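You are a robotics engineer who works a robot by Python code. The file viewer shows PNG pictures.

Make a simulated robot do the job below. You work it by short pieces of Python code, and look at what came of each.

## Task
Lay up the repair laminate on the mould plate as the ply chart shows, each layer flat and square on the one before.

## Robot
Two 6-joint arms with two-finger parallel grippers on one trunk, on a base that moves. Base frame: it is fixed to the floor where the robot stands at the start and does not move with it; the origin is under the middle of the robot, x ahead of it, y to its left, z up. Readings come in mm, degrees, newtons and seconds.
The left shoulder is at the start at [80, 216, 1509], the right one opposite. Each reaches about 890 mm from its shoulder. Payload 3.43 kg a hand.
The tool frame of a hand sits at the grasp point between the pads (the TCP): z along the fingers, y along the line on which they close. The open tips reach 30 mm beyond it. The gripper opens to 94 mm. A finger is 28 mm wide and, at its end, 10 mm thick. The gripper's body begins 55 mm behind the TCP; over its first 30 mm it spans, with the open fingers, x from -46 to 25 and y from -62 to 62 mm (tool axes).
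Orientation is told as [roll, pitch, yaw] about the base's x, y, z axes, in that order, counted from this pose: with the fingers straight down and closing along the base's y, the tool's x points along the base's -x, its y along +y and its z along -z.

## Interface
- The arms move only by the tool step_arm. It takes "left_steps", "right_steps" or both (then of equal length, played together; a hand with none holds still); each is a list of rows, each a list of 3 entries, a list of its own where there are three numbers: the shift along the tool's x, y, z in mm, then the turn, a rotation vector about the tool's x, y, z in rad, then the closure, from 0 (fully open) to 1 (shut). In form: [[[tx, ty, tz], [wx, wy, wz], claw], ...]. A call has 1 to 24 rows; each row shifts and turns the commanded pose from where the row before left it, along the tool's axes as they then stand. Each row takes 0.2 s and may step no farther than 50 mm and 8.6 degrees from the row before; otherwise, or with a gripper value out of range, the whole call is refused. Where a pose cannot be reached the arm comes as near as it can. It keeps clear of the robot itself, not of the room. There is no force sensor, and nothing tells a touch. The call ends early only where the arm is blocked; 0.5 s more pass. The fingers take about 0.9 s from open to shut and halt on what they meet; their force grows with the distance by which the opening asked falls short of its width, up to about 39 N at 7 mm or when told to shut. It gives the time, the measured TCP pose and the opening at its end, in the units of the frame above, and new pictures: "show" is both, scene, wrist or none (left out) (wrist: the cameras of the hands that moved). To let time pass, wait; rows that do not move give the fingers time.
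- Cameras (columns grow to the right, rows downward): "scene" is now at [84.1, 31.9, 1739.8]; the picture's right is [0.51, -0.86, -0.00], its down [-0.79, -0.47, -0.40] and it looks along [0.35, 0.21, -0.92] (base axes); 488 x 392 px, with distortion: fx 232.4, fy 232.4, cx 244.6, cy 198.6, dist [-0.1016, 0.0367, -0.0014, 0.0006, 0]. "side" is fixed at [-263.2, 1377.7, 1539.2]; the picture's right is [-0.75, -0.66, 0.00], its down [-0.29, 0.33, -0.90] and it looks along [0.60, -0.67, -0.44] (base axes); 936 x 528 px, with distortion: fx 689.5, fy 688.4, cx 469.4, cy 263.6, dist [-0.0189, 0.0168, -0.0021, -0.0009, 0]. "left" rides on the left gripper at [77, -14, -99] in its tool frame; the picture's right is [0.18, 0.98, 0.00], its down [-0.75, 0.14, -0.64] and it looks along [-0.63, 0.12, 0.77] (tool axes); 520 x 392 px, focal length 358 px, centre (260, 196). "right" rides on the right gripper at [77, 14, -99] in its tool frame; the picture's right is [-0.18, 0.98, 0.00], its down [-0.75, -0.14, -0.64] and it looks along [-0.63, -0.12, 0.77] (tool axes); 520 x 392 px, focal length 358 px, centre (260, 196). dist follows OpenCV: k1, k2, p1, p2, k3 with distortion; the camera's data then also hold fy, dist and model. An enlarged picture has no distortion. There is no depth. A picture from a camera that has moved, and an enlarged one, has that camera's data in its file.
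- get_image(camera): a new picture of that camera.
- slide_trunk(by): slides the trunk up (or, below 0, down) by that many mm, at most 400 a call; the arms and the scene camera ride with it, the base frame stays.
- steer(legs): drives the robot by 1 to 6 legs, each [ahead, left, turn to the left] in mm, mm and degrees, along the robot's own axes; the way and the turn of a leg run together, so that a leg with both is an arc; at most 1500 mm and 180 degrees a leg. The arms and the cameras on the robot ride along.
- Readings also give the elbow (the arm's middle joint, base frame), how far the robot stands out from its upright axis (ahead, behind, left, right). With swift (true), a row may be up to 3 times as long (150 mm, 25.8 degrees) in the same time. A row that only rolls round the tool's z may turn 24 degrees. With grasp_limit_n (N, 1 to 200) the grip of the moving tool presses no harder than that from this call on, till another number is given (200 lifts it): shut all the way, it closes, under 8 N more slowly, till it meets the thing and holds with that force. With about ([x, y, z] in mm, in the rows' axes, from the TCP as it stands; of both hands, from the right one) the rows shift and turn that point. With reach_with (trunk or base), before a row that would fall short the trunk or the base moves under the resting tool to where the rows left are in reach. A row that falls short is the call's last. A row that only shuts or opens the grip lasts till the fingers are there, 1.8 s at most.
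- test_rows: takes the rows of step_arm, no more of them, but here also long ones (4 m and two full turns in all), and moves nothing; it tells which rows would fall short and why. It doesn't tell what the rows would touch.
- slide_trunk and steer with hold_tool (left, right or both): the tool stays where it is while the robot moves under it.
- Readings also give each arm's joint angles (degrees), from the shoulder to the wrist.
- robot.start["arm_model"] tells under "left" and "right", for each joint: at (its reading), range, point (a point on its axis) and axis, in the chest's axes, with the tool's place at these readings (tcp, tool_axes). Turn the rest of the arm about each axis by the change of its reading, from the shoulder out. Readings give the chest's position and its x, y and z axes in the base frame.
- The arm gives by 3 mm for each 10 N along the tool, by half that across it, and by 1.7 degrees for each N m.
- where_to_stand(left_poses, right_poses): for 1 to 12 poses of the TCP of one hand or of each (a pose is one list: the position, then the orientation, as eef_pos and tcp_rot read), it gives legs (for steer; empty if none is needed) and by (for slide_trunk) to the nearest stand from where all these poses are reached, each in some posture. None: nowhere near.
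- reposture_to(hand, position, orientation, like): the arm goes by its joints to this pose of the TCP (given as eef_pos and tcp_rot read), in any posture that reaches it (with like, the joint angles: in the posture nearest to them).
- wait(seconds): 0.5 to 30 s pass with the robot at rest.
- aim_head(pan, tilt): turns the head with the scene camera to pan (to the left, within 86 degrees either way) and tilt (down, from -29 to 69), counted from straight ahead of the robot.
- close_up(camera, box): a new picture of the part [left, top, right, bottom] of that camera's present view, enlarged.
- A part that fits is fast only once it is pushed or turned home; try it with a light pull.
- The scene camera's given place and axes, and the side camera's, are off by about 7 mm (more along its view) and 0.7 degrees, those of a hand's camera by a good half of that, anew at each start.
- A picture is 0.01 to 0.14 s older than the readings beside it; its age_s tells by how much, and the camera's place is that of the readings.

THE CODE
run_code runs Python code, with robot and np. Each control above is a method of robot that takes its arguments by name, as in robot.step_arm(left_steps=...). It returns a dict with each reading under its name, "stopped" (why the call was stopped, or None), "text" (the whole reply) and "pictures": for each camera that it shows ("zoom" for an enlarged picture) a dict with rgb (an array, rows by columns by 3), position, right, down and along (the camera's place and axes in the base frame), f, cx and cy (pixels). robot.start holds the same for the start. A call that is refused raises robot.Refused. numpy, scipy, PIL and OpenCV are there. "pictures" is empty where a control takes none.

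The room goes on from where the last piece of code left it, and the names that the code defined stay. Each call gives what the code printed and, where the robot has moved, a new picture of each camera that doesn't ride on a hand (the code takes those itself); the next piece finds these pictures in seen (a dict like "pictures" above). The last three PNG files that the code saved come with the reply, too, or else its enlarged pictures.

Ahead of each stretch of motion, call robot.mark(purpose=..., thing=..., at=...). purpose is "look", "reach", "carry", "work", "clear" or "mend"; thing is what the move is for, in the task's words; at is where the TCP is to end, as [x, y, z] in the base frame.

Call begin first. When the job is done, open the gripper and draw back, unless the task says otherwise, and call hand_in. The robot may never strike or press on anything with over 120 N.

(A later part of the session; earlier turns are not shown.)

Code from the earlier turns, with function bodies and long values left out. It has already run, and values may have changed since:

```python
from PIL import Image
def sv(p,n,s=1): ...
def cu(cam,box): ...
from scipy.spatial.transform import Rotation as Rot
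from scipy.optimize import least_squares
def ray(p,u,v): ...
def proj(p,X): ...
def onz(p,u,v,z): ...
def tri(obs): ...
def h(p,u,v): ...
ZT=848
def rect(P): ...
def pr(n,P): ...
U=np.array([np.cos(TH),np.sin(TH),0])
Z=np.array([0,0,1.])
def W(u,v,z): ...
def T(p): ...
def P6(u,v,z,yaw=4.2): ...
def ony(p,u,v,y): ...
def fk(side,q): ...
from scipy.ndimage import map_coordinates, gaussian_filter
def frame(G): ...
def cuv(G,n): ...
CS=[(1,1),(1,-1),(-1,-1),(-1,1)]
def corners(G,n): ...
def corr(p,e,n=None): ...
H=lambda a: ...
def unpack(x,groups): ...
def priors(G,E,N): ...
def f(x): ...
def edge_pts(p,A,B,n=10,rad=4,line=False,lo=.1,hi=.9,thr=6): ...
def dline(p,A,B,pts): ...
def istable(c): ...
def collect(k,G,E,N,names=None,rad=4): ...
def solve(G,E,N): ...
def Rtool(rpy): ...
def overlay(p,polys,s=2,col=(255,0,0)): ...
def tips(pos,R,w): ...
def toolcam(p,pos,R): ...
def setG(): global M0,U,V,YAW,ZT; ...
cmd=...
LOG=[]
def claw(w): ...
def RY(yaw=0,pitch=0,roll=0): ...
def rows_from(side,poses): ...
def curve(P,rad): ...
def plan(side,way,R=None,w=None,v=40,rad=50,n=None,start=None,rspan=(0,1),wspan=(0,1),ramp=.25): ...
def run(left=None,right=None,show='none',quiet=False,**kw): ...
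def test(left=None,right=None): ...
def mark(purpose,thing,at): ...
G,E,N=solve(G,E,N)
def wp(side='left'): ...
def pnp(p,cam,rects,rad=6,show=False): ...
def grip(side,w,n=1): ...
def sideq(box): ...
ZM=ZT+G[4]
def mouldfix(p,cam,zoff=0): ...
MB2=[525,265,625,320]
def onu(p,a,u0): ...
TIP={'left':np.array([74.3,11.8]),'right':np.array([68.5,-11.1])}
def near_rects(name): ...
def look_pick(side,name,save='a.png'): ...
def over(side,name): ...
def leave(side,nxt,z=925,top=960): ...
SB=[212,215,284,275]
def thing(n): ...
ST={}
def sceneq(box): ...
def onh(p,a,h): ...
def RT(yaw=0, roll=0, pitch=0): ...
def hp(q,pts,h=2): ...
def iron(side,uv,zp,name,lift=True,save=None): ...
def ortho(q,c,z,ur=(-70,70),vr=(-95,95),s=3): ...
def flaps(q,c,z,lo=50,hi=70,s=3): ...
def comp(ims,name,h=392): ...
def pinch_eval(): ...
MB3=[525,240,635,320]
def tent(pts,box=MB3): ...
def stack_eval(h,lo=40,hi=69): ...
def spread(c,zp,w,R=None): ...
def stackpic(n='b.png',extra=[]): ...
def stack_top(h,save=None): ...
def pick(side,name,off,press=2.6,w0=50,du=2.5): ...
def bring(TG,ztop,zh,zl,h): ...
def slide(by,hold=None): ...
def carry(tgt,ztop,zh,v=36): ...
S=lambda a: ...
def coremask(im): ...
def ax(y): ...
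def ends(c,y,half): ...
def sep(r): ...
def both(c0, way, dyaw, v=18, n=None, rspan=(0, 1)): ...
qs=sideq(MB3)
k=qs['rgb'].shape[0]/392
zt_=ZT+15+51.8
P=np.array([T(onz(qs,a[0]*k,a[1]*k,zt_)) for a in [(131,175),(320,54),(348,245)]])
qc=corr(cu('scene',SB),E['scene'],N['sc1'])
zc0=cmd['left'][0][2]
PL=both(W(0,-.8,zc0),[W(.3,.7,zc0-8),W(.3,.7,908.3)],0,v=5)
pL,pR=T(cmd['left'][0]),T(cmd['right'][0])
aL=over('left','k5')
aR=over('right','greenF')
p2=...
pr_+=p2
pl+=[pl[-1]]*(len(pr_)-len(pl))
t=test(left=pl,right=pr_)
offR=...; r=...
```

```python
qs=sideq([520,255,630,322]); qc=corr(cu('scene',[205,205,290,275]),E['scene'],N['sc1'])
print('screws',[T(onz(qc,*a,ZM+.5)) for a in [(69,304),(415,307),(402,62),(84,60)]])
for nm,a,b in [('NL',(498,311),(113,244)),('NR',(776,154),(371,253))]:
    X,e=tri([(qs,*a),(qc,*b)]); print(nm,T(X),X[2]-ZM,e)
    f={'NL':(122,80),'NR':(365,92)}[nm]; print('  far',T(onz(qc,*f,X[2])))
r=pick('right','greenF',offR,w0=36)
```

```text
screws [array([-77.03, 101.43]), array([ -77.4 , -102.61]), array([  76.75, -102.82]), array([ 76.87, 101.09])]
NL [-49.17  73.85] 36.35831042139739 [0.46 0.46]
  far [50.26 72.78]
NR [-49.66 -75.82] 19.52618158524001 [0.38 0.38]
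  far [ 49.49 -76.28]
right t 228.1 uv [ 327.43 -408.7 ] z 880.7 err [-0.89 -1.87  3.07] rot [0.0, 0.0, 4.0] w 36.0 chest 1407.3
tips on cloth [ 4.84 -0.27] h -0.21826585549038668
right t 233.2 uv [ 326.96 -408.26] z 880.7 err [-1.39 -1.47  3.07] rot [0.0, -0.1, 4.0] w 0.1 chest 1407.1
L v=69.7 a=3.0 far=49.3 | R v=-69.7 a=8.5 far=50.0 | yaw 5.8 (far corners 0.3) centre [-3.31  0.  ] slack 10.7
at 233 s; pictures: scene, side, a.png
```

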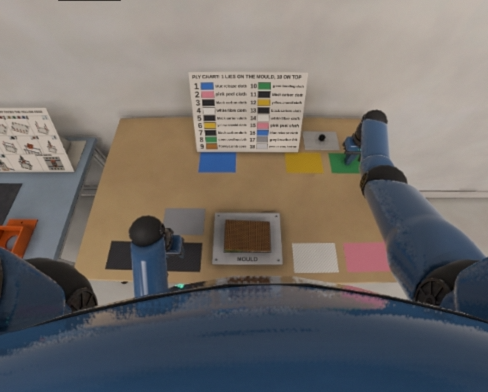

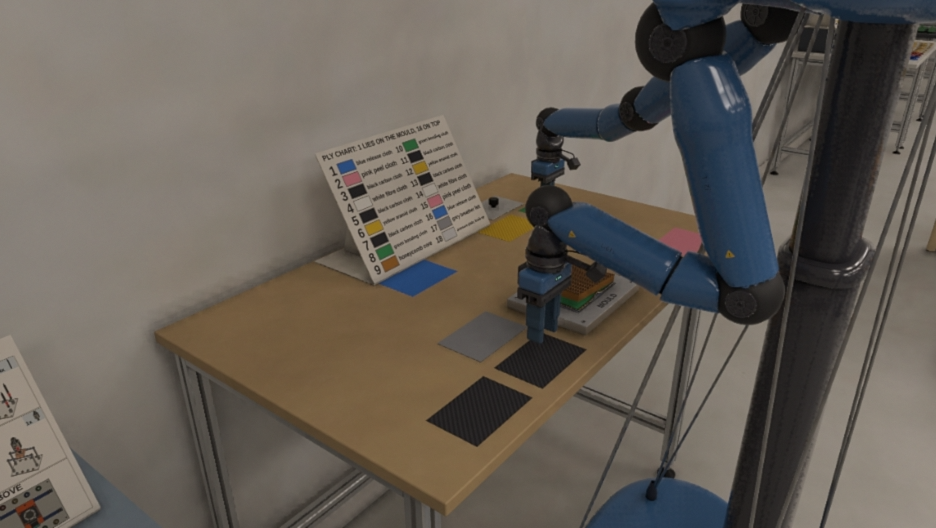

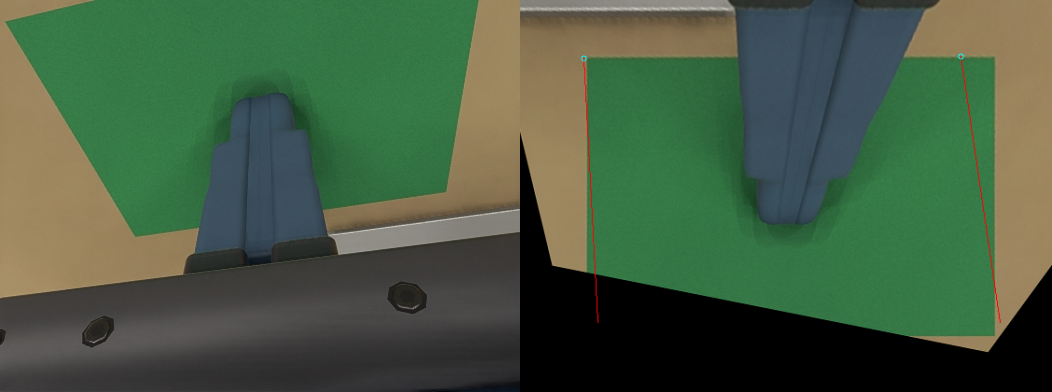

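```python
def pinch_here(side,name,c,q=None):
    if q is None: q=corr(wp(side),E[side])
    tip=T(q['position'])+TIP[side]-c; pk=T(cmd[side][0])
    r=run(**{side:grip(side,0)})
    ST.update(side=side,name=name,tip=tip,q=q,c=c,o=pk-c,w=r[side+'_gripper_width'])
    p=wp(side); q=dict(q); q['rgb']=p['rgb']; q.pop('_f',None)
    F=flaps(q,c,ZT+.7,lo=44); ST['F']=F; comp([p['rgb'],F['img']],'a.png'); print('tips',tip); return r
def rect_at(c,y=0,z=None):
    e1,e2=ax(y); return np.array([W(*(c+a*50*e1+b*75*e2),(z or ZT+.5)) for a,b in CS])
c=ST['c']+np.array([0,-6.3]); p=cmd['right'][0]; pk=T(p)+np.array([-2.3,-6])
mark('mend','green bonding cloth',W(*pk,877.3))
pl=plan('right',[W(*T(p),886)],n=1)
pl+=plan('right',[W(*pk,888)],w=45,n=4,start=pl[-1],wspan=(0,.2))
pl+=plan('right',[W(*pk,877.0)],n=2,start=pl[-1])
r=run(right=pl)
q,_=pnp(wp('right'),'right',[rect_at(c)],rad=8)
r=pinch_here('right','greenF',c,q)
```

```text
right t 235.0 uv [ 323.99 -414.77] z 881.7 err [-2.03 -2.02  4.7 ] rot [0.0, -0.1, 4.0] w 45.1 chest 1408.3
right t 236.5 uv [ 324.4 -414.7] z 881.8 err [-1.63 -1.92  4.8 ] rot [-0.2, -0.2, 4.0] w 2.0 chest 1408.2
L v=59.7 a=0.0 far=49.3 | R v=-65.3 a=-0.5 far=49.7 | yaw -0.2 (far corners 0.2) centre [-0.23 -2.83] slack 25.0
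tips [ 2.27 -3.17]
at 237 s; pictures: scene, side, a.png
```

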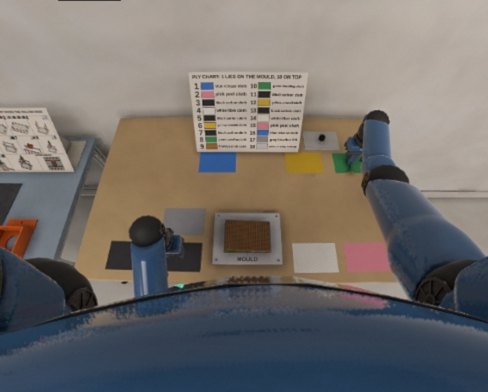

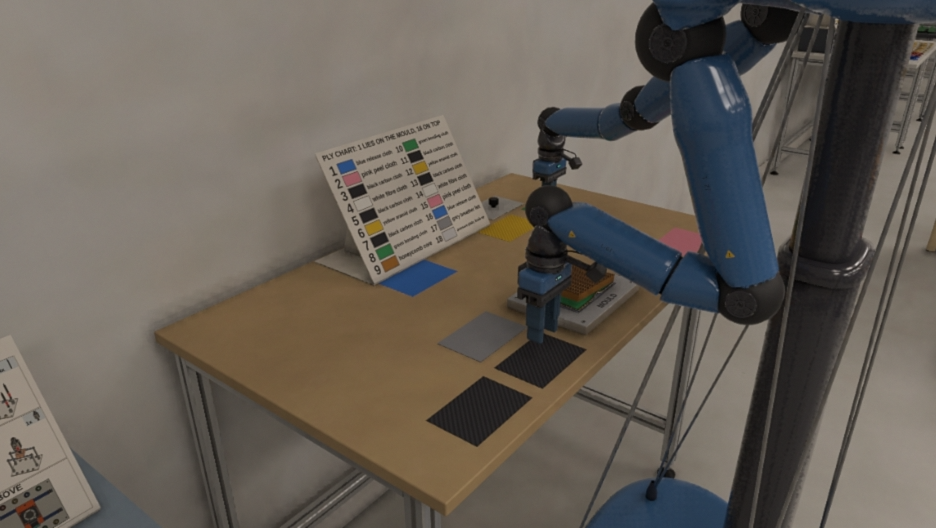

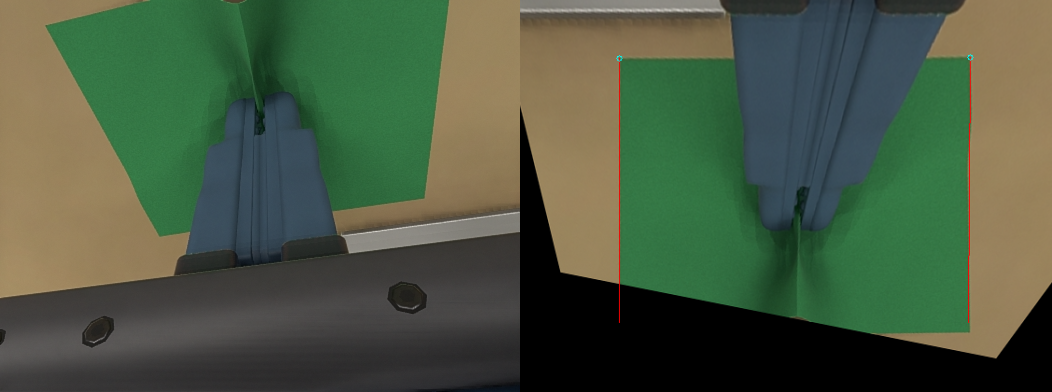

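```python
mark('carry','green bonding cloth',W(6,3,921))
r=slide(100,'left')
def bring(TG,ztop,zh,zl,h,lo=42,hi=68):
    side=ST['side']; r=carry(np.array(TG)-ST['F']['cen'],ztop,zh)
    i0=cu('side',MB3)['rgb']
    d=np.clip(ST['d'],-3,3); c0=T(cmd[side][0])+d*np.array([.7,.5])
    r=run(**{side:plan(side,[W(*c0,zh-9),W(*c0,zl)],v=10,rad=6)})
    F=stack_eval(h,lo=lo,hi=hi); comp([F['img'],cu('side',MB3)['rgb']],'b.png'); comp([i0],'a.png',280)
    return c0,F
MB3=[520,228,640,320]
c0,F=bring((.2,0),1016,1003,948,26)
```

```text
left err [0.88 0.25 0.3 ] [0.0, -0.2, 4.0]
right err [-0.33 -1.22  0.8 ] [-0.1, 0.1, 3.9]
chest 1408.2 -> [90.1, 278.7, 1506.5] None
right t 243.1 uv [6.05 5.2 ] z 1004.3 err [-1.42 -1.27  1.3 ] rot [-0.1, 0.1, 3.9] w 1.8 chest 1506.5
fix [0. 0. 0. 0. 0. 0.] correction [ 1.07 -4.97] bare touch cmd 901.1711512602305
right t 244.9 uv [6.89 4.44] z 949.4 err [-1.38 -0.52  1.4 ] rot [-0.1, 0.1, 3.9] w 1.8 chest 1506.5
L v=65.0 a=1.0 far=57.0 | R v=-53.7 a=-0.5 far=49.3 | yaw 0.2 (far corners -3.7) centre [3.98 5.67] slack 31.3
hand height 46.7
at 245 s; pictures: scene, side, b.png, a.png
```

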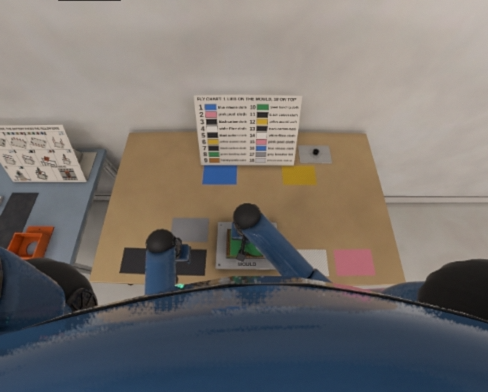

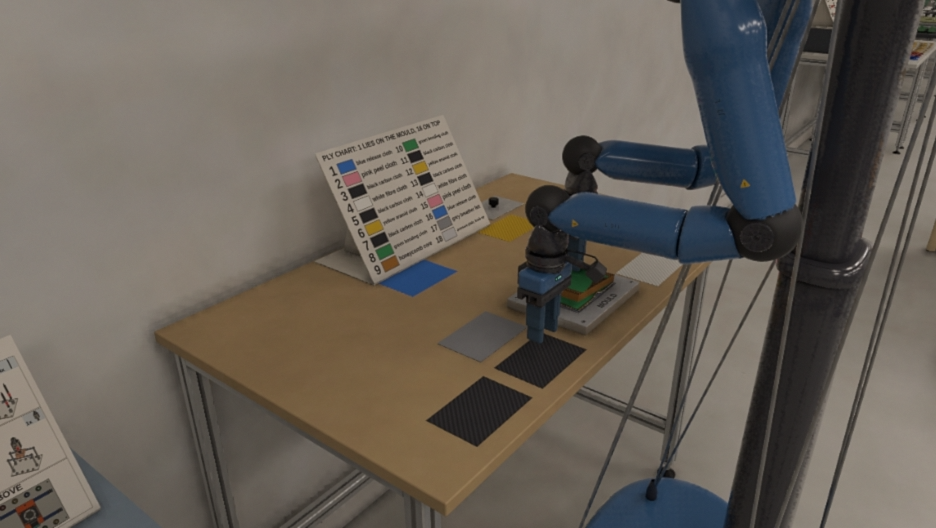

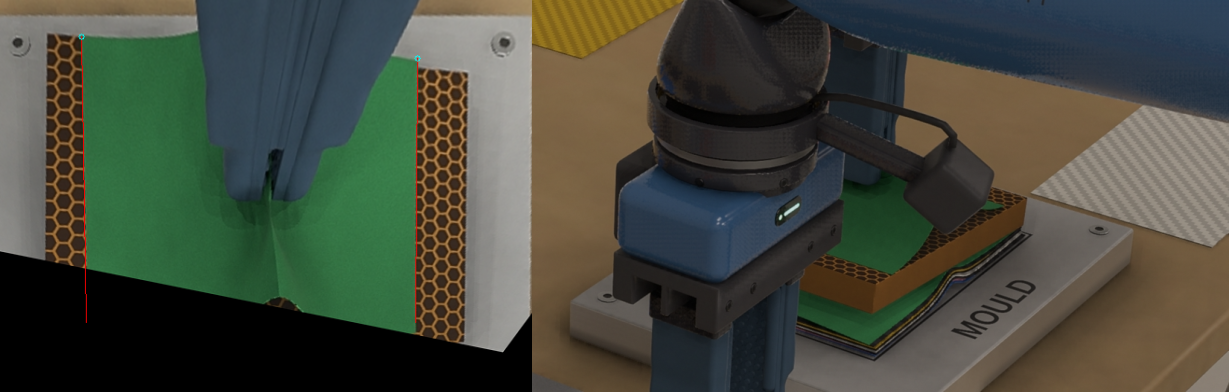

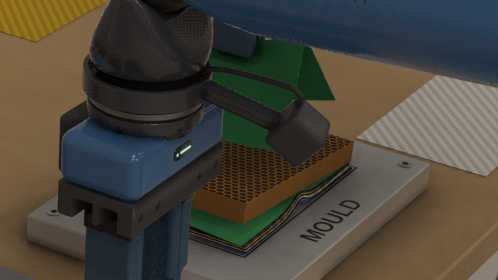

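```python
c1=c0+np.array([0,.5])
r=spread(c1,917.8,29.5)
```

```text
right t 246.3 uv [6.9  4.54] z 922.6 err [-1.34 -0.92  4.8 ] rot [0.0, 0.0, 3.9] w 1.8 chest 1506.1
right t 247.4 uv [6.15 5.19] z 922.1 err [-2.14 -0.32  4.3 ] rot [0.0, 0.0, 3.9] w 29.4 chest 1506.0
at 247 s; pictures: scene, side, b.png
```

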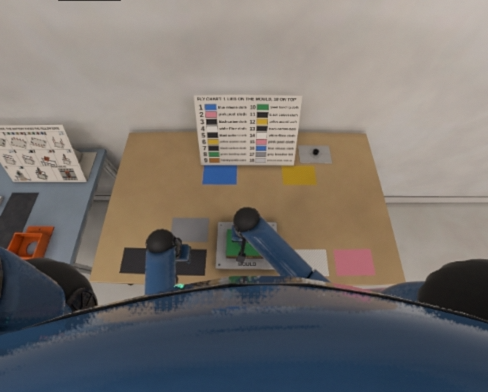

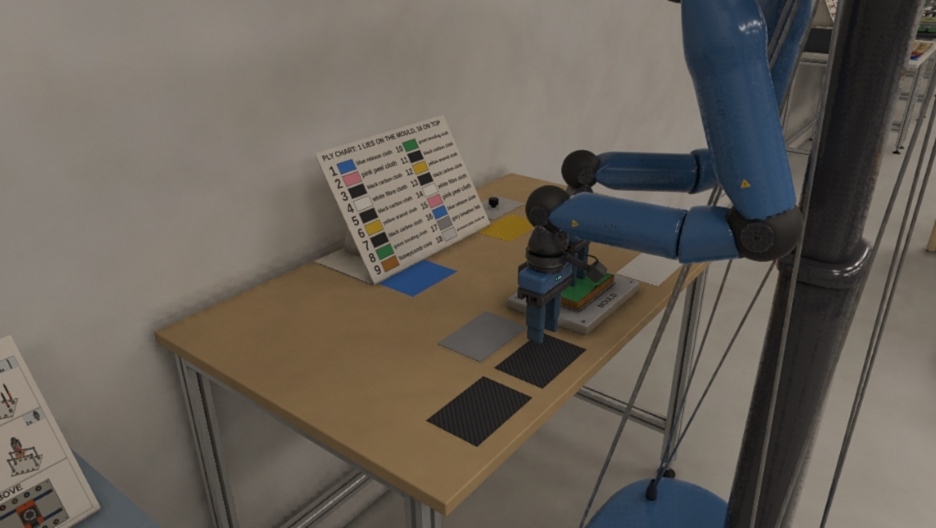

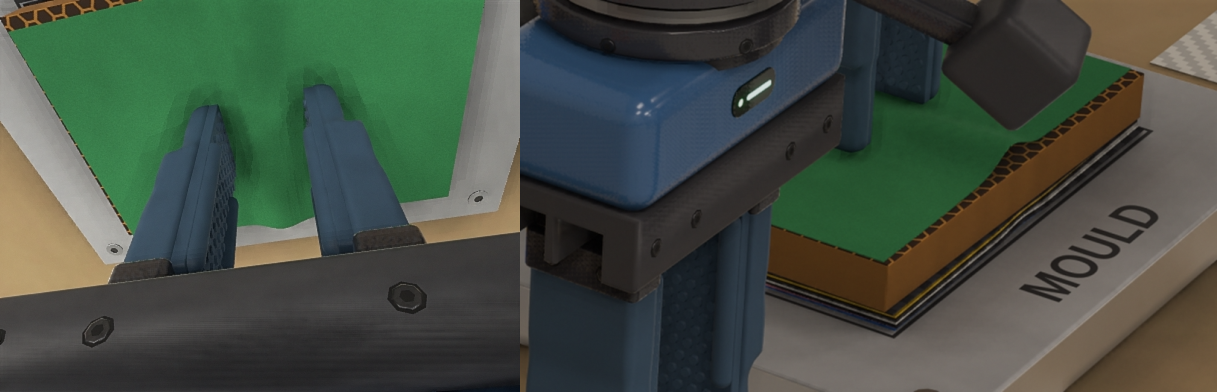

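```python
def away(side,a,z,w=44,top=995,R=None):
    p=cmd[side][0]; uv=T(p)
    pl=plan(side,[W(*uv,p[2]+16)],n=3,ramp=.01)
    pl+=plan(side,[W(*uv,top),W(*a,max(z,top-25))]+([W(*a,z)] if z<top-25 else []),R=(RY(0) if R is None else R),w=w,start=pl[-1],rad=45,ramp=.15,wspan=(.1,.6),rspan=(.1,1))
    return pl
a=over('right','yelF')
mark('clear','green bonding cloth',W(*a,975))
pr_=away('right',a,975); print(test(right=pr_))
r=run(right=pr_)
SCR=np.array([W(a_*76.9-.2,b_*101.9-.5,ZM+.5) for a_,b_ in CS])
comp([cu('side',MB3)['rgb'],stack_top(28)],'b.png')
offL=look_pick('left','k5',None)
r=pick('left','k5',offL,w0=44,press=3)
```

```text
every row is in reach
right t 251.1 uv [ 319.52 -227.08] z 977.5 err [-2.87 -0.59  2.5 ] rot [-0.1, 0.0, 4.0] w 44.0 chest 1506.0
pnp [ 0.   -0.4  -0.06  0.08  0.15  0.03] tips-cloth [0.97 0.49] height 48.7 tip-cmd, touch cmd z [ -3.13  -2.31 881.31]
left t 252.7 uv [-59.92 231.56] z 881.3 err [-0.38 -0.87  3.29] rot [0.0, -0.2, 4.0] w 43.4 chest 1507.7
tips on cloth [ 1.84 -0.46] h -0.5548071643247852
left t 257.9 uv [-59.74 231.35] z 881.3 err [-0.18 -1.07  3.29] rot [0.1, -0.2, 4.1] w 3.7 chest 1507.4
L v=60.7 a=0.0 far=49.7 | R v=-59.0 a=0.0 far=48.3 | yaw 0.0 (far corners -0.6) centre [-1.    0.83] slack 30.3
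at 258 s; pictures: scene, side, b.png, a.png
```

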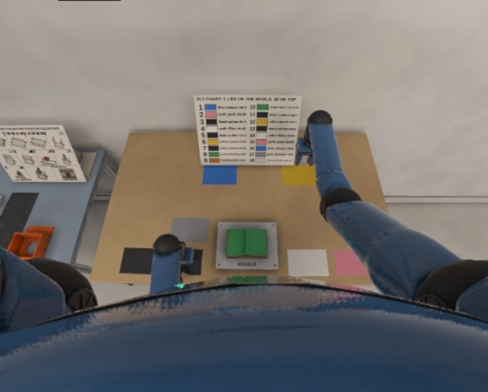

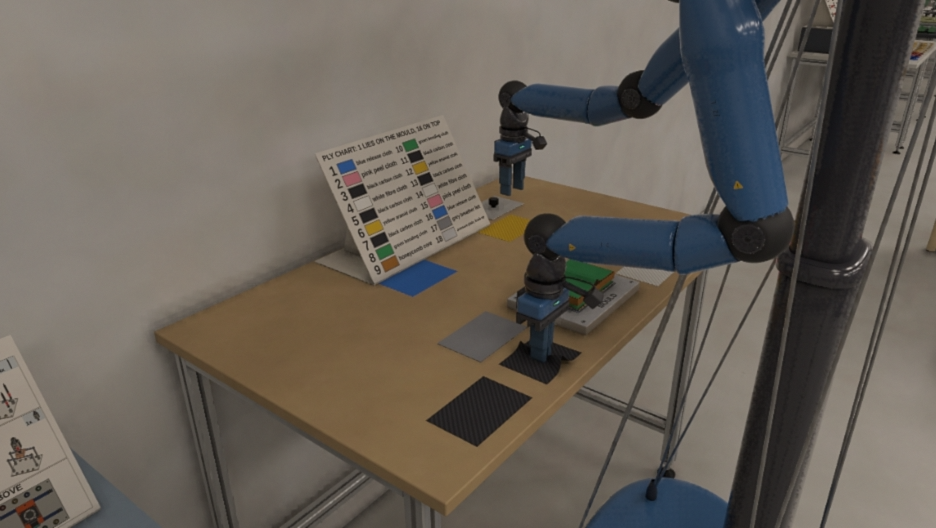

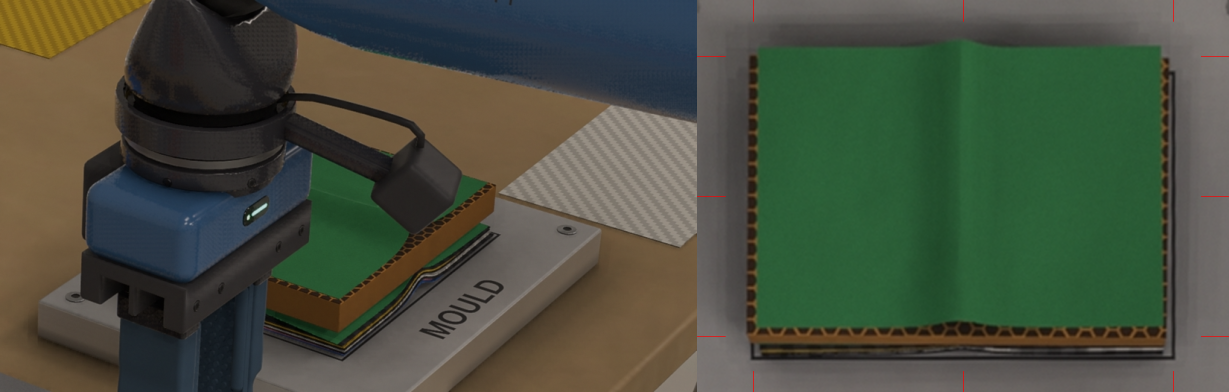

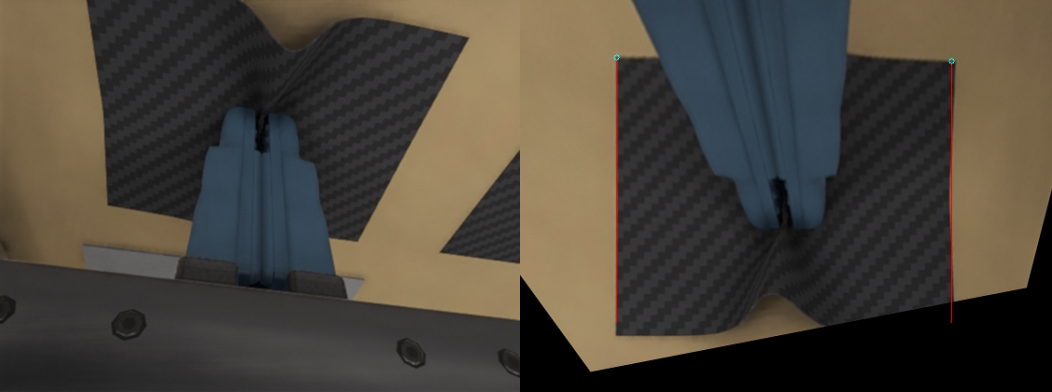

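```python
SCR=np.array([W(a_*77.1,b_*102.0-.2,ZM+.8) for a_,b_ in CS])
def mouldfix(p,cam,zoff=0):
    q=corr(p,E[cam]); g=gaussian_filter(p['rgb'].astype(float).sum(2),1.); ob=[]
    for X in SCR:
        x,y=proj(q,X)[0]; x0,y0=int(round(x)),int(round(y))
        if not(12<x0<g.shape[1]-12 and 12<y0<g.shape[0]-12): continue
        w=g[y0-9:y0+10,x0-9:x0+10]; med=np.median(w); col=np.median(p['rgb'][y0-9:y0+10,x0-9:x0+10].reshape(-1,3),0)
        if med-w.min()<70 or np.ptp(col)>25 or col.min()<85: continue
        wt=np.clip(w.min()+.4*(med-w.min())-w,0,None); yy,xx=np.mgrid[-9:10,-9:10]
        if (wt>0).sum()>60: continue
        ob.append((X,np.array([x0+(wt*xx).sum()/wt.sum(),y0+(wt*yy).sum()/wt.sum()])))
    n=np.zeros(6)
    if ob: n=least_squares(lambda n:np.r_[np.concatenate([proj(corr(p,E[cam],n),X)[0]-a for X,a in ob])/.4,n/np.array([1.5,1.5,.7,.08,.08,.08])],n).x
    print('screws',len(ob),end=' ')
    return corr(p,E[cam],n),n
c0,F=bring((1,1.3),1020,1005,952,28)
```

```text
left t 261.1 uv [6.2  3.18] z 1005.9 err [-1.45  0.3   0.9 ] rot [0.0, -0.1, 4.1] w 2.2 chest 1507.3
screws 2 fix [-0.06  0.2  -0.36  0.03  0.01 -0.05] correction [ 0.29 -1.29] bare touch cmd 901.9252203248811
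left t 262.9 uv [6.37 2.67] z 952.1 err [-1.5   0.43  0.1 ] rot [0.1, -0.1, 4.1] w 2.2 chest 1507.3
screws 2 L v=57.7 a=-1.0 far=52.3 | R v=-57.3 a=3.0 far=55.0 | yaw 1.0 (far corners 1.3) centre [1.5  0.17] slack 35.0
hand height 50.7
at 263 s; pictures: scene, side, b.png, a.png
```

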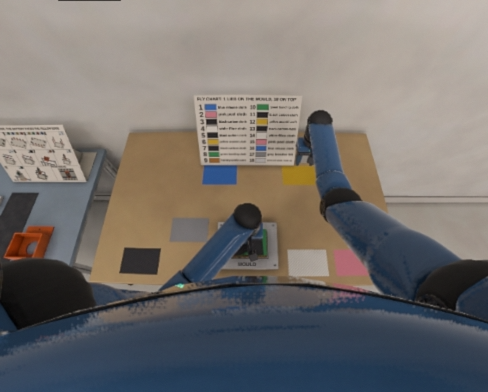

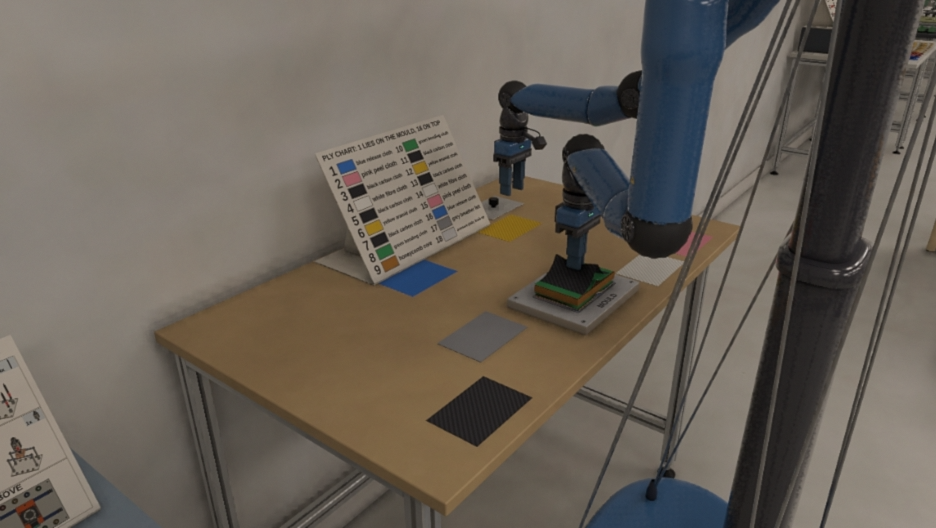

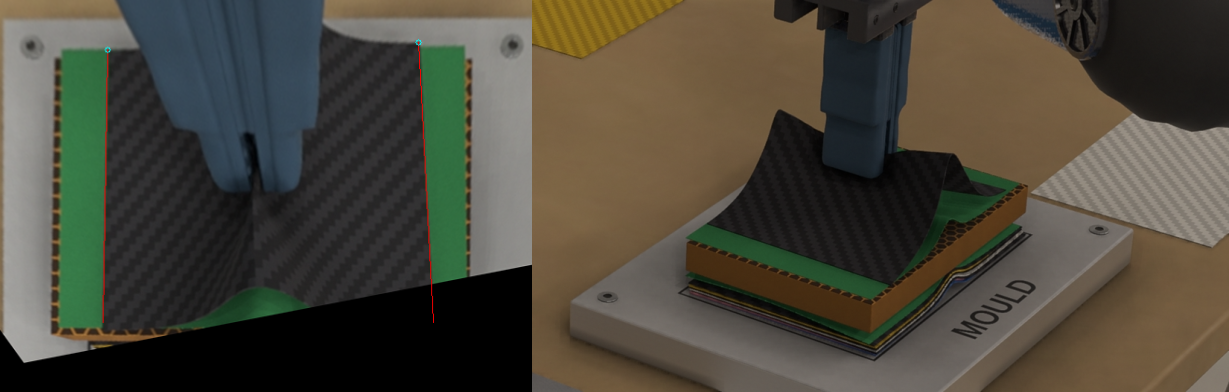

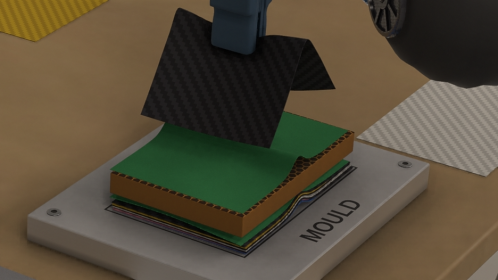

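```python
c1=c0+np.array([-1.7,.8])
r=spread(c1,920.2,34,R=RY(-.8))
a=over('left','k4')
mark('clear','black carbon cloth',W(*a,975))
pl=away('left',a,975,w=42); print(test(left=pl))
r=run(left=pl)
comp([cu('side',MB3)['rgb'],stack_top(28)],'c.png')
mark('reach','yellow aramid cloth',W(*over('right','yelF'),879))
r=slide(-52)
offR=look_pick('right','yelF',None)
print(test(right=plan('right',[cmd['right'][0]+U*7-Z*47])))
```

```text
left t 264.3 uv [4.8  3.18] z 923.3 err [-1.35  0.16  3.1 ] rot [0.0, -0.1, 3.3] w 2.2 chest 1507.4
left t 265.1 uv [5.85 3.91] z 923.0 err [-0.35  0.96  2.8 ] rot [-0.1, -0.1, 3.3] w 33.8 chest 1507.3
left hand would fall short: row 13, 14, 15, 16, 17 (row 13: the arm would meet the robot's body; short by 11.0 mm and 0.0 degrees; the last pose is in reach with the trunk moved by -50.0 mm; with reach_with the robot looks for a place from which the rows are in reach)
!! time_s: 268.2
left_eef_pos: [338.7, 591.6, 983.5]
left_tcp_rot: [-0.2, 0.0, 3.6]
left_gripper_width: 42.1
left_joint angles: [22.0, -23.7, 0.0, 125.3, 0.1, -101.8, -22.7]
left_elbow: [53.8, 451.0, 1159.0]
left hand out of reach, approached as far as the arm can: row 13 (row 13: the arm would meet the robot's body; short by 12.0 mm and 0.0 degrees)
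right_eef_pos: [737.6, 101.8, 977.6]
right_tcp_rot: [-0.1, -0.1, 3.9]
right_gripper_width: 44.0
right_joint angles: [1.0, 34.4, 0.0, 53.8, 0.0, -88.2, -0.8]
right_elbow: [419.9, 84.9, 1228.7]
left joints allow a turn about the tool's z of: [150.0, -190.0]
trunk travel left (down, up): [-840.0, 0.0]
robot x, y, heading: [88.4, 282.4, 4.2]
stands out: [678.0, 401.0, 377.0, 375.0]
chest position: [89.9, 280.3, 1507.3]
chest axes: [[0.9972, 0.0744, -0.0003], [-0.0744, 0.9972, -0.0002], [0.0003, 0.0002, 1.0]]
head pan, tilt: [0.1, 64.1]
Traceback (most recent call last):
  File "code92", line 7, in <module>
    r=run(left=pl)
  File "code13", line 46, in run
    if bad: print('!!',r['text']); raise RuntimeError('stopped')
                                   ^^^^^^^^^^^^^^^^^^^^^^^^^^^^^
RuntimeError: stopped
at 268 s; pictures: scene, side, b.png
```

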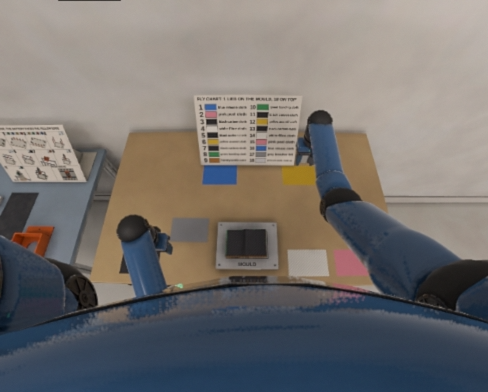

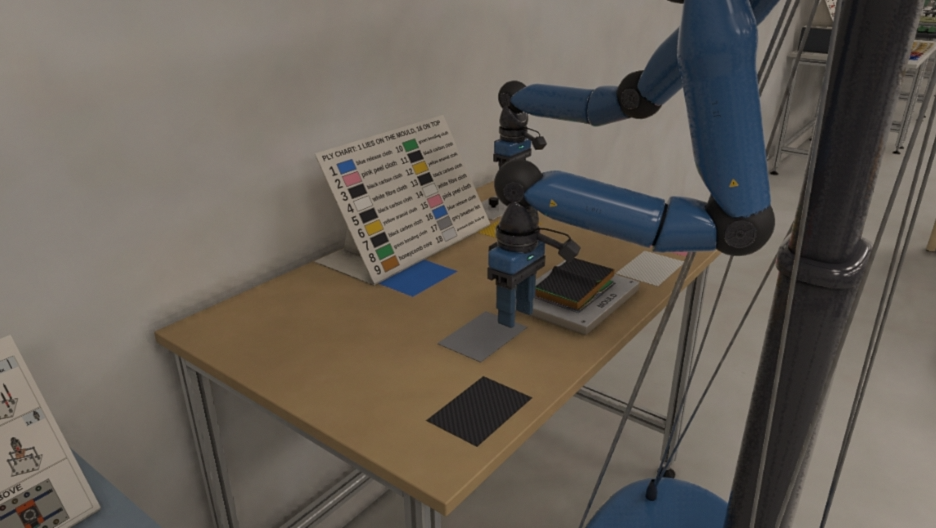

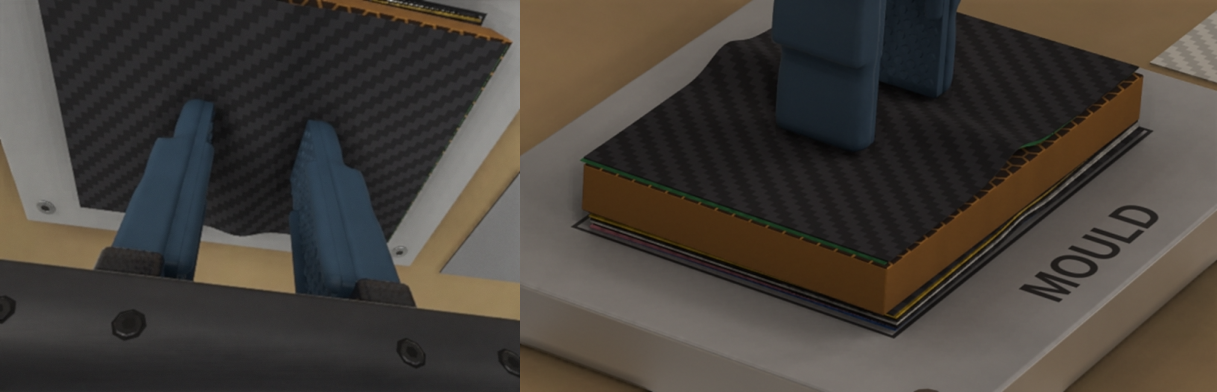

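```python
r=LOG[-1][0]; m=np.array(r['left_eef_pos']); print('row13 target',pl[12][0],'measured',m, Rot.from_matrix(pl[12][1]@np.diag([-1.,1,-1])).as_euler('xyz',degrees=True))
cmd['left']=[m-np.array([-.7,0,.5]),pl[12][1],pl[12][2]]
def run(left=None,right=None,show='none',quiet=False,**kw):
    PL={k:list(v) for k,v in (('left',left),('right',right)) if v}
    n=max(len(v) for v in PL.values())
    for v in PL.values(): v+= [v[-1]]*(n-len(v))
    for i in range(0,n,24):
        a={k+'_steps':rows_from(k,v[i:i+24]) for k,v in PL.items()}
        t=robot.test_rows(**a)['text']
        if 'every row' not in t: raise RuntimeError('not moved: '+t)
        r=robot.step_arm(**a,show=(show if i+24>=n else 'none'),**kw)
        for k,v in PL.items(): cmd[k]=list(v[i:i+24][-1])
        LOG.append((r,{k:list(v) for k,v in cmd.items()}))
        if r['stopped'] or 'short' in r['text']: print('!!',r['text']); raise RuntimeError('stopped')
    if not quiet:
        for k in PL:
            m=np.array(r[k+'_eef_pos']); print(k,'t',r['time_s'],'uv',T(m),'z',m[2],'err',m-cmd[k][0],'rot',r[k+'_tcp_rot'],'w',r[k+'_gripper_width'],'chest',r['chest position'][2])
    return r
a=over('left','k4')
for way in ([W(-10,380,975)],[W(-10,380,940),W(*a,925)],[W(-10,380,940),W(*a,905),W(*a,878)],[W(-10,380,940),W(*a,950)],[W(0,400,1015)]):
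    print([np.r_[T(w),w[2]].round() for w in way],test(left=plan('left',way,R=RY(0),rad=10))[:200])
comp([cu('side',MB3)['rgb'],stack_top(28)],'c.png')
```

```text
row13 target [337.5  603.13 980.45] measured [338.7 591.6 983.5] [0.   0.   3.86]
[array([-10., 380., 975.])] left hand would fall short: row 1, 2, 3, 4 (row 1: the arm would meet the robot's body; short by 13.0 mm and 0.0 degrees; another posture of the arm reaches the last pose; with reach_with the robot lo
[array([-10., 380., 940.]), array([-61., 413., 925.])] left hand would fall short: row 1, 2, 3, 4, 5, 6 (row 1: the arm would meet the robot's body; short by 9.0 mm and 0.0 degrees; the last pose is in reach with the trunk moved by -100.0 mm; with reach_w
[array([-10., 380., 940.]), array([-61., 413., 905.]), array([-61., 413., 878.])] left hand would fall short: row 1, 2, 3, 4, 5, 6, 7 (row 1: the arm would meet the robot's body; short by 8.0 mm and 0.0 degrees; another posture of the arm reaches the last pose; with reach_with the 
[array([-10., 380., 940.]), array([-61., 413., 950.])] left hand would fall short: row 1, 2, 3, 4, 5, 6 (row 1: the arm would meet the robot's body; short by 9.0 mm and 0.0 degrees; no clear posture reaches the last pose from here; it does with the base -
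[array([  -0.,  400., 1015.])] left hand would fall short: row 1, 2, 3, 4, 5 (row 1: the arm would meet the robot's body; short by 10.0 mm and 0.0 degrees; another posture of the arm reaches the last pose; with reach_with the robot
at 268 s; pictures: scene, side, c.png
```

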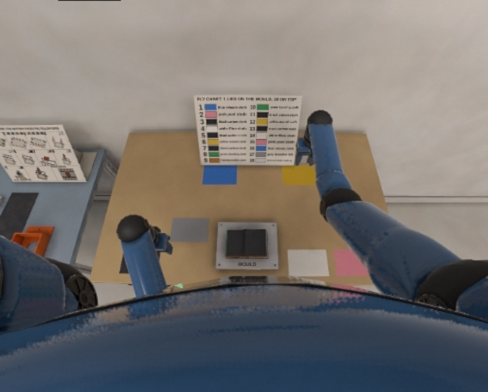

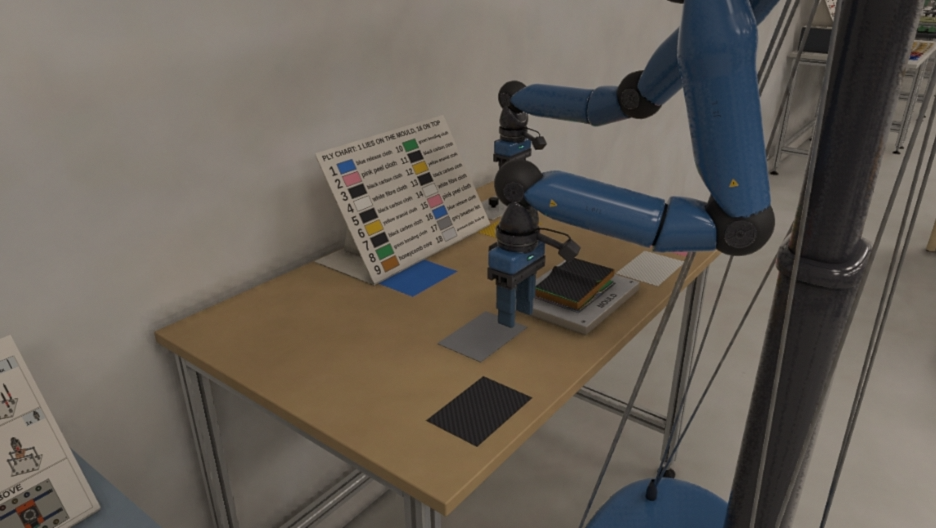

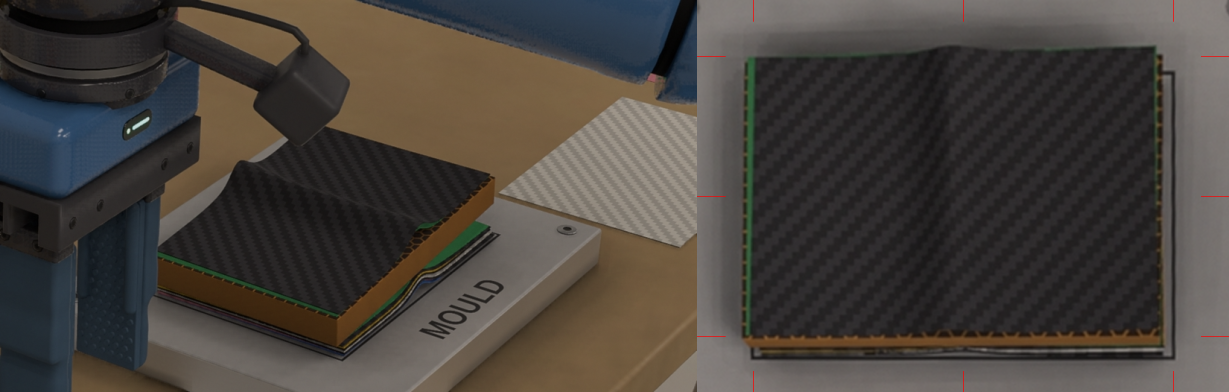

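```python
cmd['left']=list(pl[12]); print(T(cmd['left'][0]))
def tl(side,poses):
    t=robot.test_rows(**{side+'_steps':rows_from(side,poses)})['text']; return 'ok' if 'every row' in t else t[24:130]
c_=cmd['left'][2]
for u,v,z in [(20,300,960),(40,380,960),(0,400,930),(-30,413,900),(-50,413,890),(-58,413,878),(-58,413,890),(-58,413,905),(-40,413,920),(20,400,980),(40,350,1015)]:
    print((u,v,z),tl('left',[[W(30,290,960),RY(0),c_],[W(60,400,900),RY(0),c_],[W(u,v,z),RY(0),c_]]))
def ik_el(side,u,v,z,chest=1507.3):
    r_=np.hypot(u+236,abs(v)-216); d=chest-(z+205); yaw=np.arctan2(abs(v)-216,u+236)
    l1,l2=364.3,319.7; D=np.hypot(r_,d); a_=np.arctan2(r_,d)-np.arccos((l1*l1+D*D-l2*l2)/(2*l1*D))
    b=l1*np.sin(a_); return np.array([80+b*np.cos(yaw),216+b*np.sin(yaw),chest-l1*np.cos(a_)])
print('limit now',ik_el('left',*T(m),m[2]),'k4',ik_el('left',-58,413,880),'k5',ik_el('left',-60,232,880),ik_el('left',-60,232,1010))
```

```text
[-42.72 301.25]
(20, 300, 960) ok
(40, 380, 960) ok
(0, 400, 930) ok
(-30, 413, 900) ok
(-50, 413, 890) ok
(-58, 413, 878) rt: row 3 (row 3: the arm would meet the robot's body; short by 6.0 mm and 0.0 degrees; the last pose is i
(-58, 413, 890) rt: row 3 (row 3: the arm would meet the robot's body; short by 9.0 mm and 0.0 degrees; the last pose is i
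(-58, 413, 905) rt: row 3 (row 3: the arm would meet the robot's body; short by 11.0 mm and 0.0 degrees; no clear posture 
(-40, 413, 920) ok
(20, 400, 980) ok
(40, 350, 1015) ok
limit now [ -24.01  176.44 1160.41] k4 [  47.63  180.18 1146.21] k5 [ -51.53  204.04 1167.78] [ -59.35  203.33 1170.94]
at 268 s; pictures: scene, side
```

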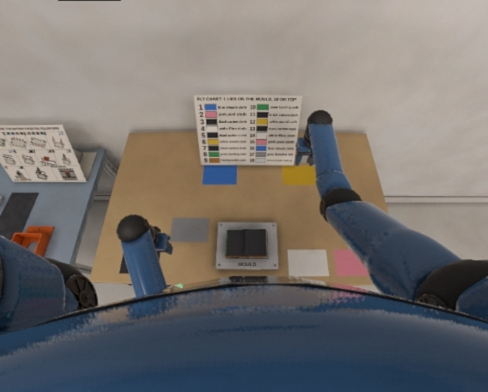

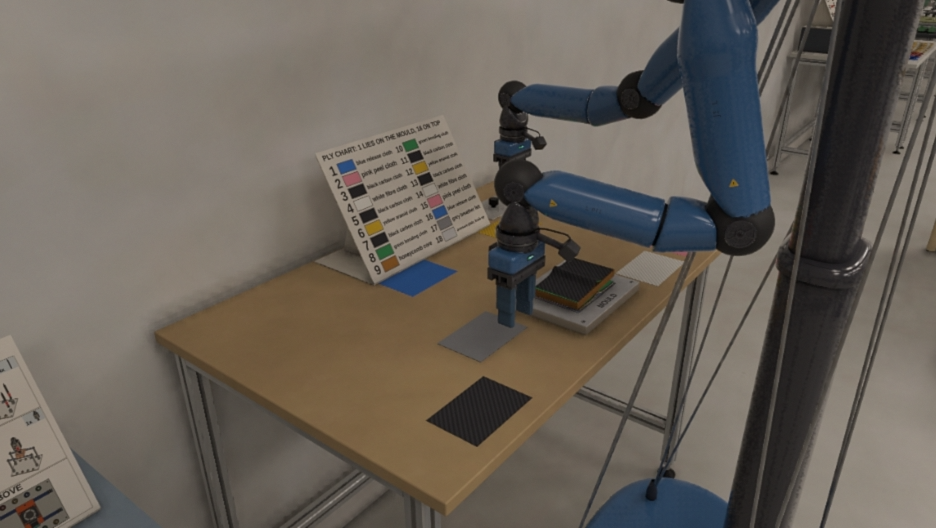

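```python
mark('reach','black carbon cloth',W(10,405,985))
pl=plan('left',[W(10,320,985),W(10,405,985)],R=RY(0),w=42,n=5,rad=40,ramp=.01)
r=run(left=pl)
mark('reach','yellow aramid cloth',W(*over('right','yelF'),879))
r=slide(-52)
c_=cmd['left'][2]
for u,v,z in [(-58,413,878),(-58,413,900),(-58,413,920),(-40,413,920)]:
    print((u,v,z),tl('left',[[W(u,v,z),RY(0),c_]]))
offR=look_pick('right','yelF',None)
print(tl('right',plan('right',[cmd['right'][0]+U*7-Z*47])))
```

```text
left t 269.7 uv [ 12.54 393.02] z 987.4 err [  3.39 -11.77   2.4 ] rot [-0.1, 0.1, 3.7] w 42.1 chest 1507.3
left err [  3.49 -10.07   2.2 ] [-0.1, 0.1, 3.7]
right err [-2.97 -0.89  2.7 ] [-0.1, -0.1, 3.9]
chest 1507.3 -> [89.8, 278.8, 1456.4] None
(-58, 413, 878) rt: row 1 (row 1: the arm would meet the robot's body; short by 15.0 mm and 0.0 degrees; the last pose is 
(-58, 413, 900) rt: row 1 (row 1: the arm would meet the robot's body; short by 13.0 mm and 0.0 degrees; no clear posture 
(-58, 413, 920) rt: row 1 (row 1: the arm would meet the robot's body; short by 10.0 mm and 0.0 degrees; the last pose is 
(-40, 413, 920) ok
pnp [ 1.11 -2.19 -0.32 -0.01  0.04 -0.02] tips-cloth [-1.59  1.02] height 44.1 tip-cmd, touch cmd z [ -4.99  -2.38 878.87]
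ok
at 271 s; pictures: scene, side
```

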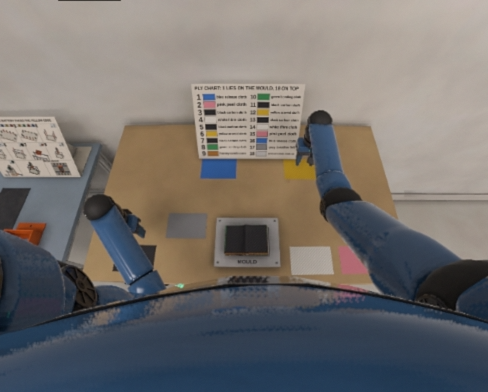

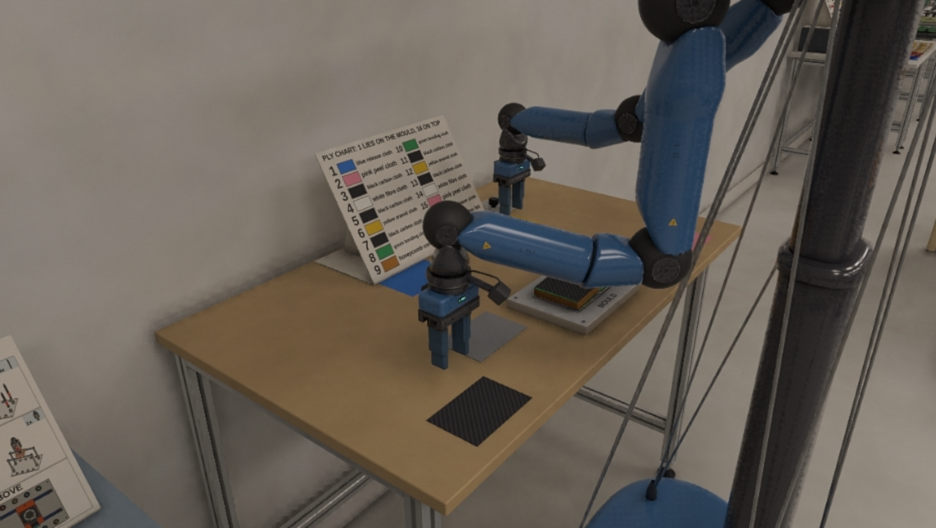

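```python
cmd['left'][0]=cmd['left'][0]+np.array([4.0,-9.8,1.6]); cmd['left'][1]=Rot.from_euler('z',-.35,degrees=True).as_matrix()@cmd['left'][1]
r=pick('right','yelF',offR,w0=42,press=2.8)
pimg=Image.open('a.png').copy(); pimg.save('c.png')
if ST['w']>1:
    mark('carry','yellow aramid cloth',W(6,3,921))
    r=slide(52,'left')
    c0,F=bring((1,2),1022,1007,953,28)
```

```text
right t 272.6 uv [ 326.02 -227.34] z 881.6 err [-0.52  0.34  5.83] rot [-0.1, 0.0, 4.0] w 41.8 chest 1456.4
tips on cloth [3.88 0.29] h -0.31142242327248937
right t 274.4 uv [ 326.75 -228.39] z 881.3 err [ 0.28 -0.66  5.53] rot [-0.2, -0.1, 4.0] w 2.2 chest 1456.3
L v=61.0 a=1.0 far=51.3 | R v=-59.7 a=0.0 far=49.7 | yaw 0.5 (far corners -0.8) centre [1.04 0.67] slack 29.3
left err [ 0.79 -1.97  0.4 ] [0.0, 0.2, 3.6]
right err [-2.02 -1.16  2.23] [-0.2, 0.2, 4.1]
chest 1456.3 -> [90.1, 280.2, 1507.4] None
right t 279.8 uv [6.32 3.38] z 1009.1 err [-1.1  -0.42  2.1 ] rot [-0.2, 0.2, 4.0] w 2.2 chest 1507.0
screws 2 fix [ 0.64 -0.05 -0.19 -0.02 -0.    0.03] correction [-0.34 -0.28] bare touch cmd 899.8765875979495
right t 281.9 uv [6.57 2.66] z 954.1 err [-0.57 -0.96  1.1 ] rot [-0.2, 0.2, 4.1] w 2.2 chest 1507.0
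screws 2 L v=60.3 a=-1.5 far=53.7 | R v=-53.3 a=2.0 far=51.7 | yaw 0.2 (far corners -1.0) centre [0.77 3.5 ] slack 36.3
hand height 52.8
at 282 s; pictures: scene, side, c.png, b.png, a.png
```

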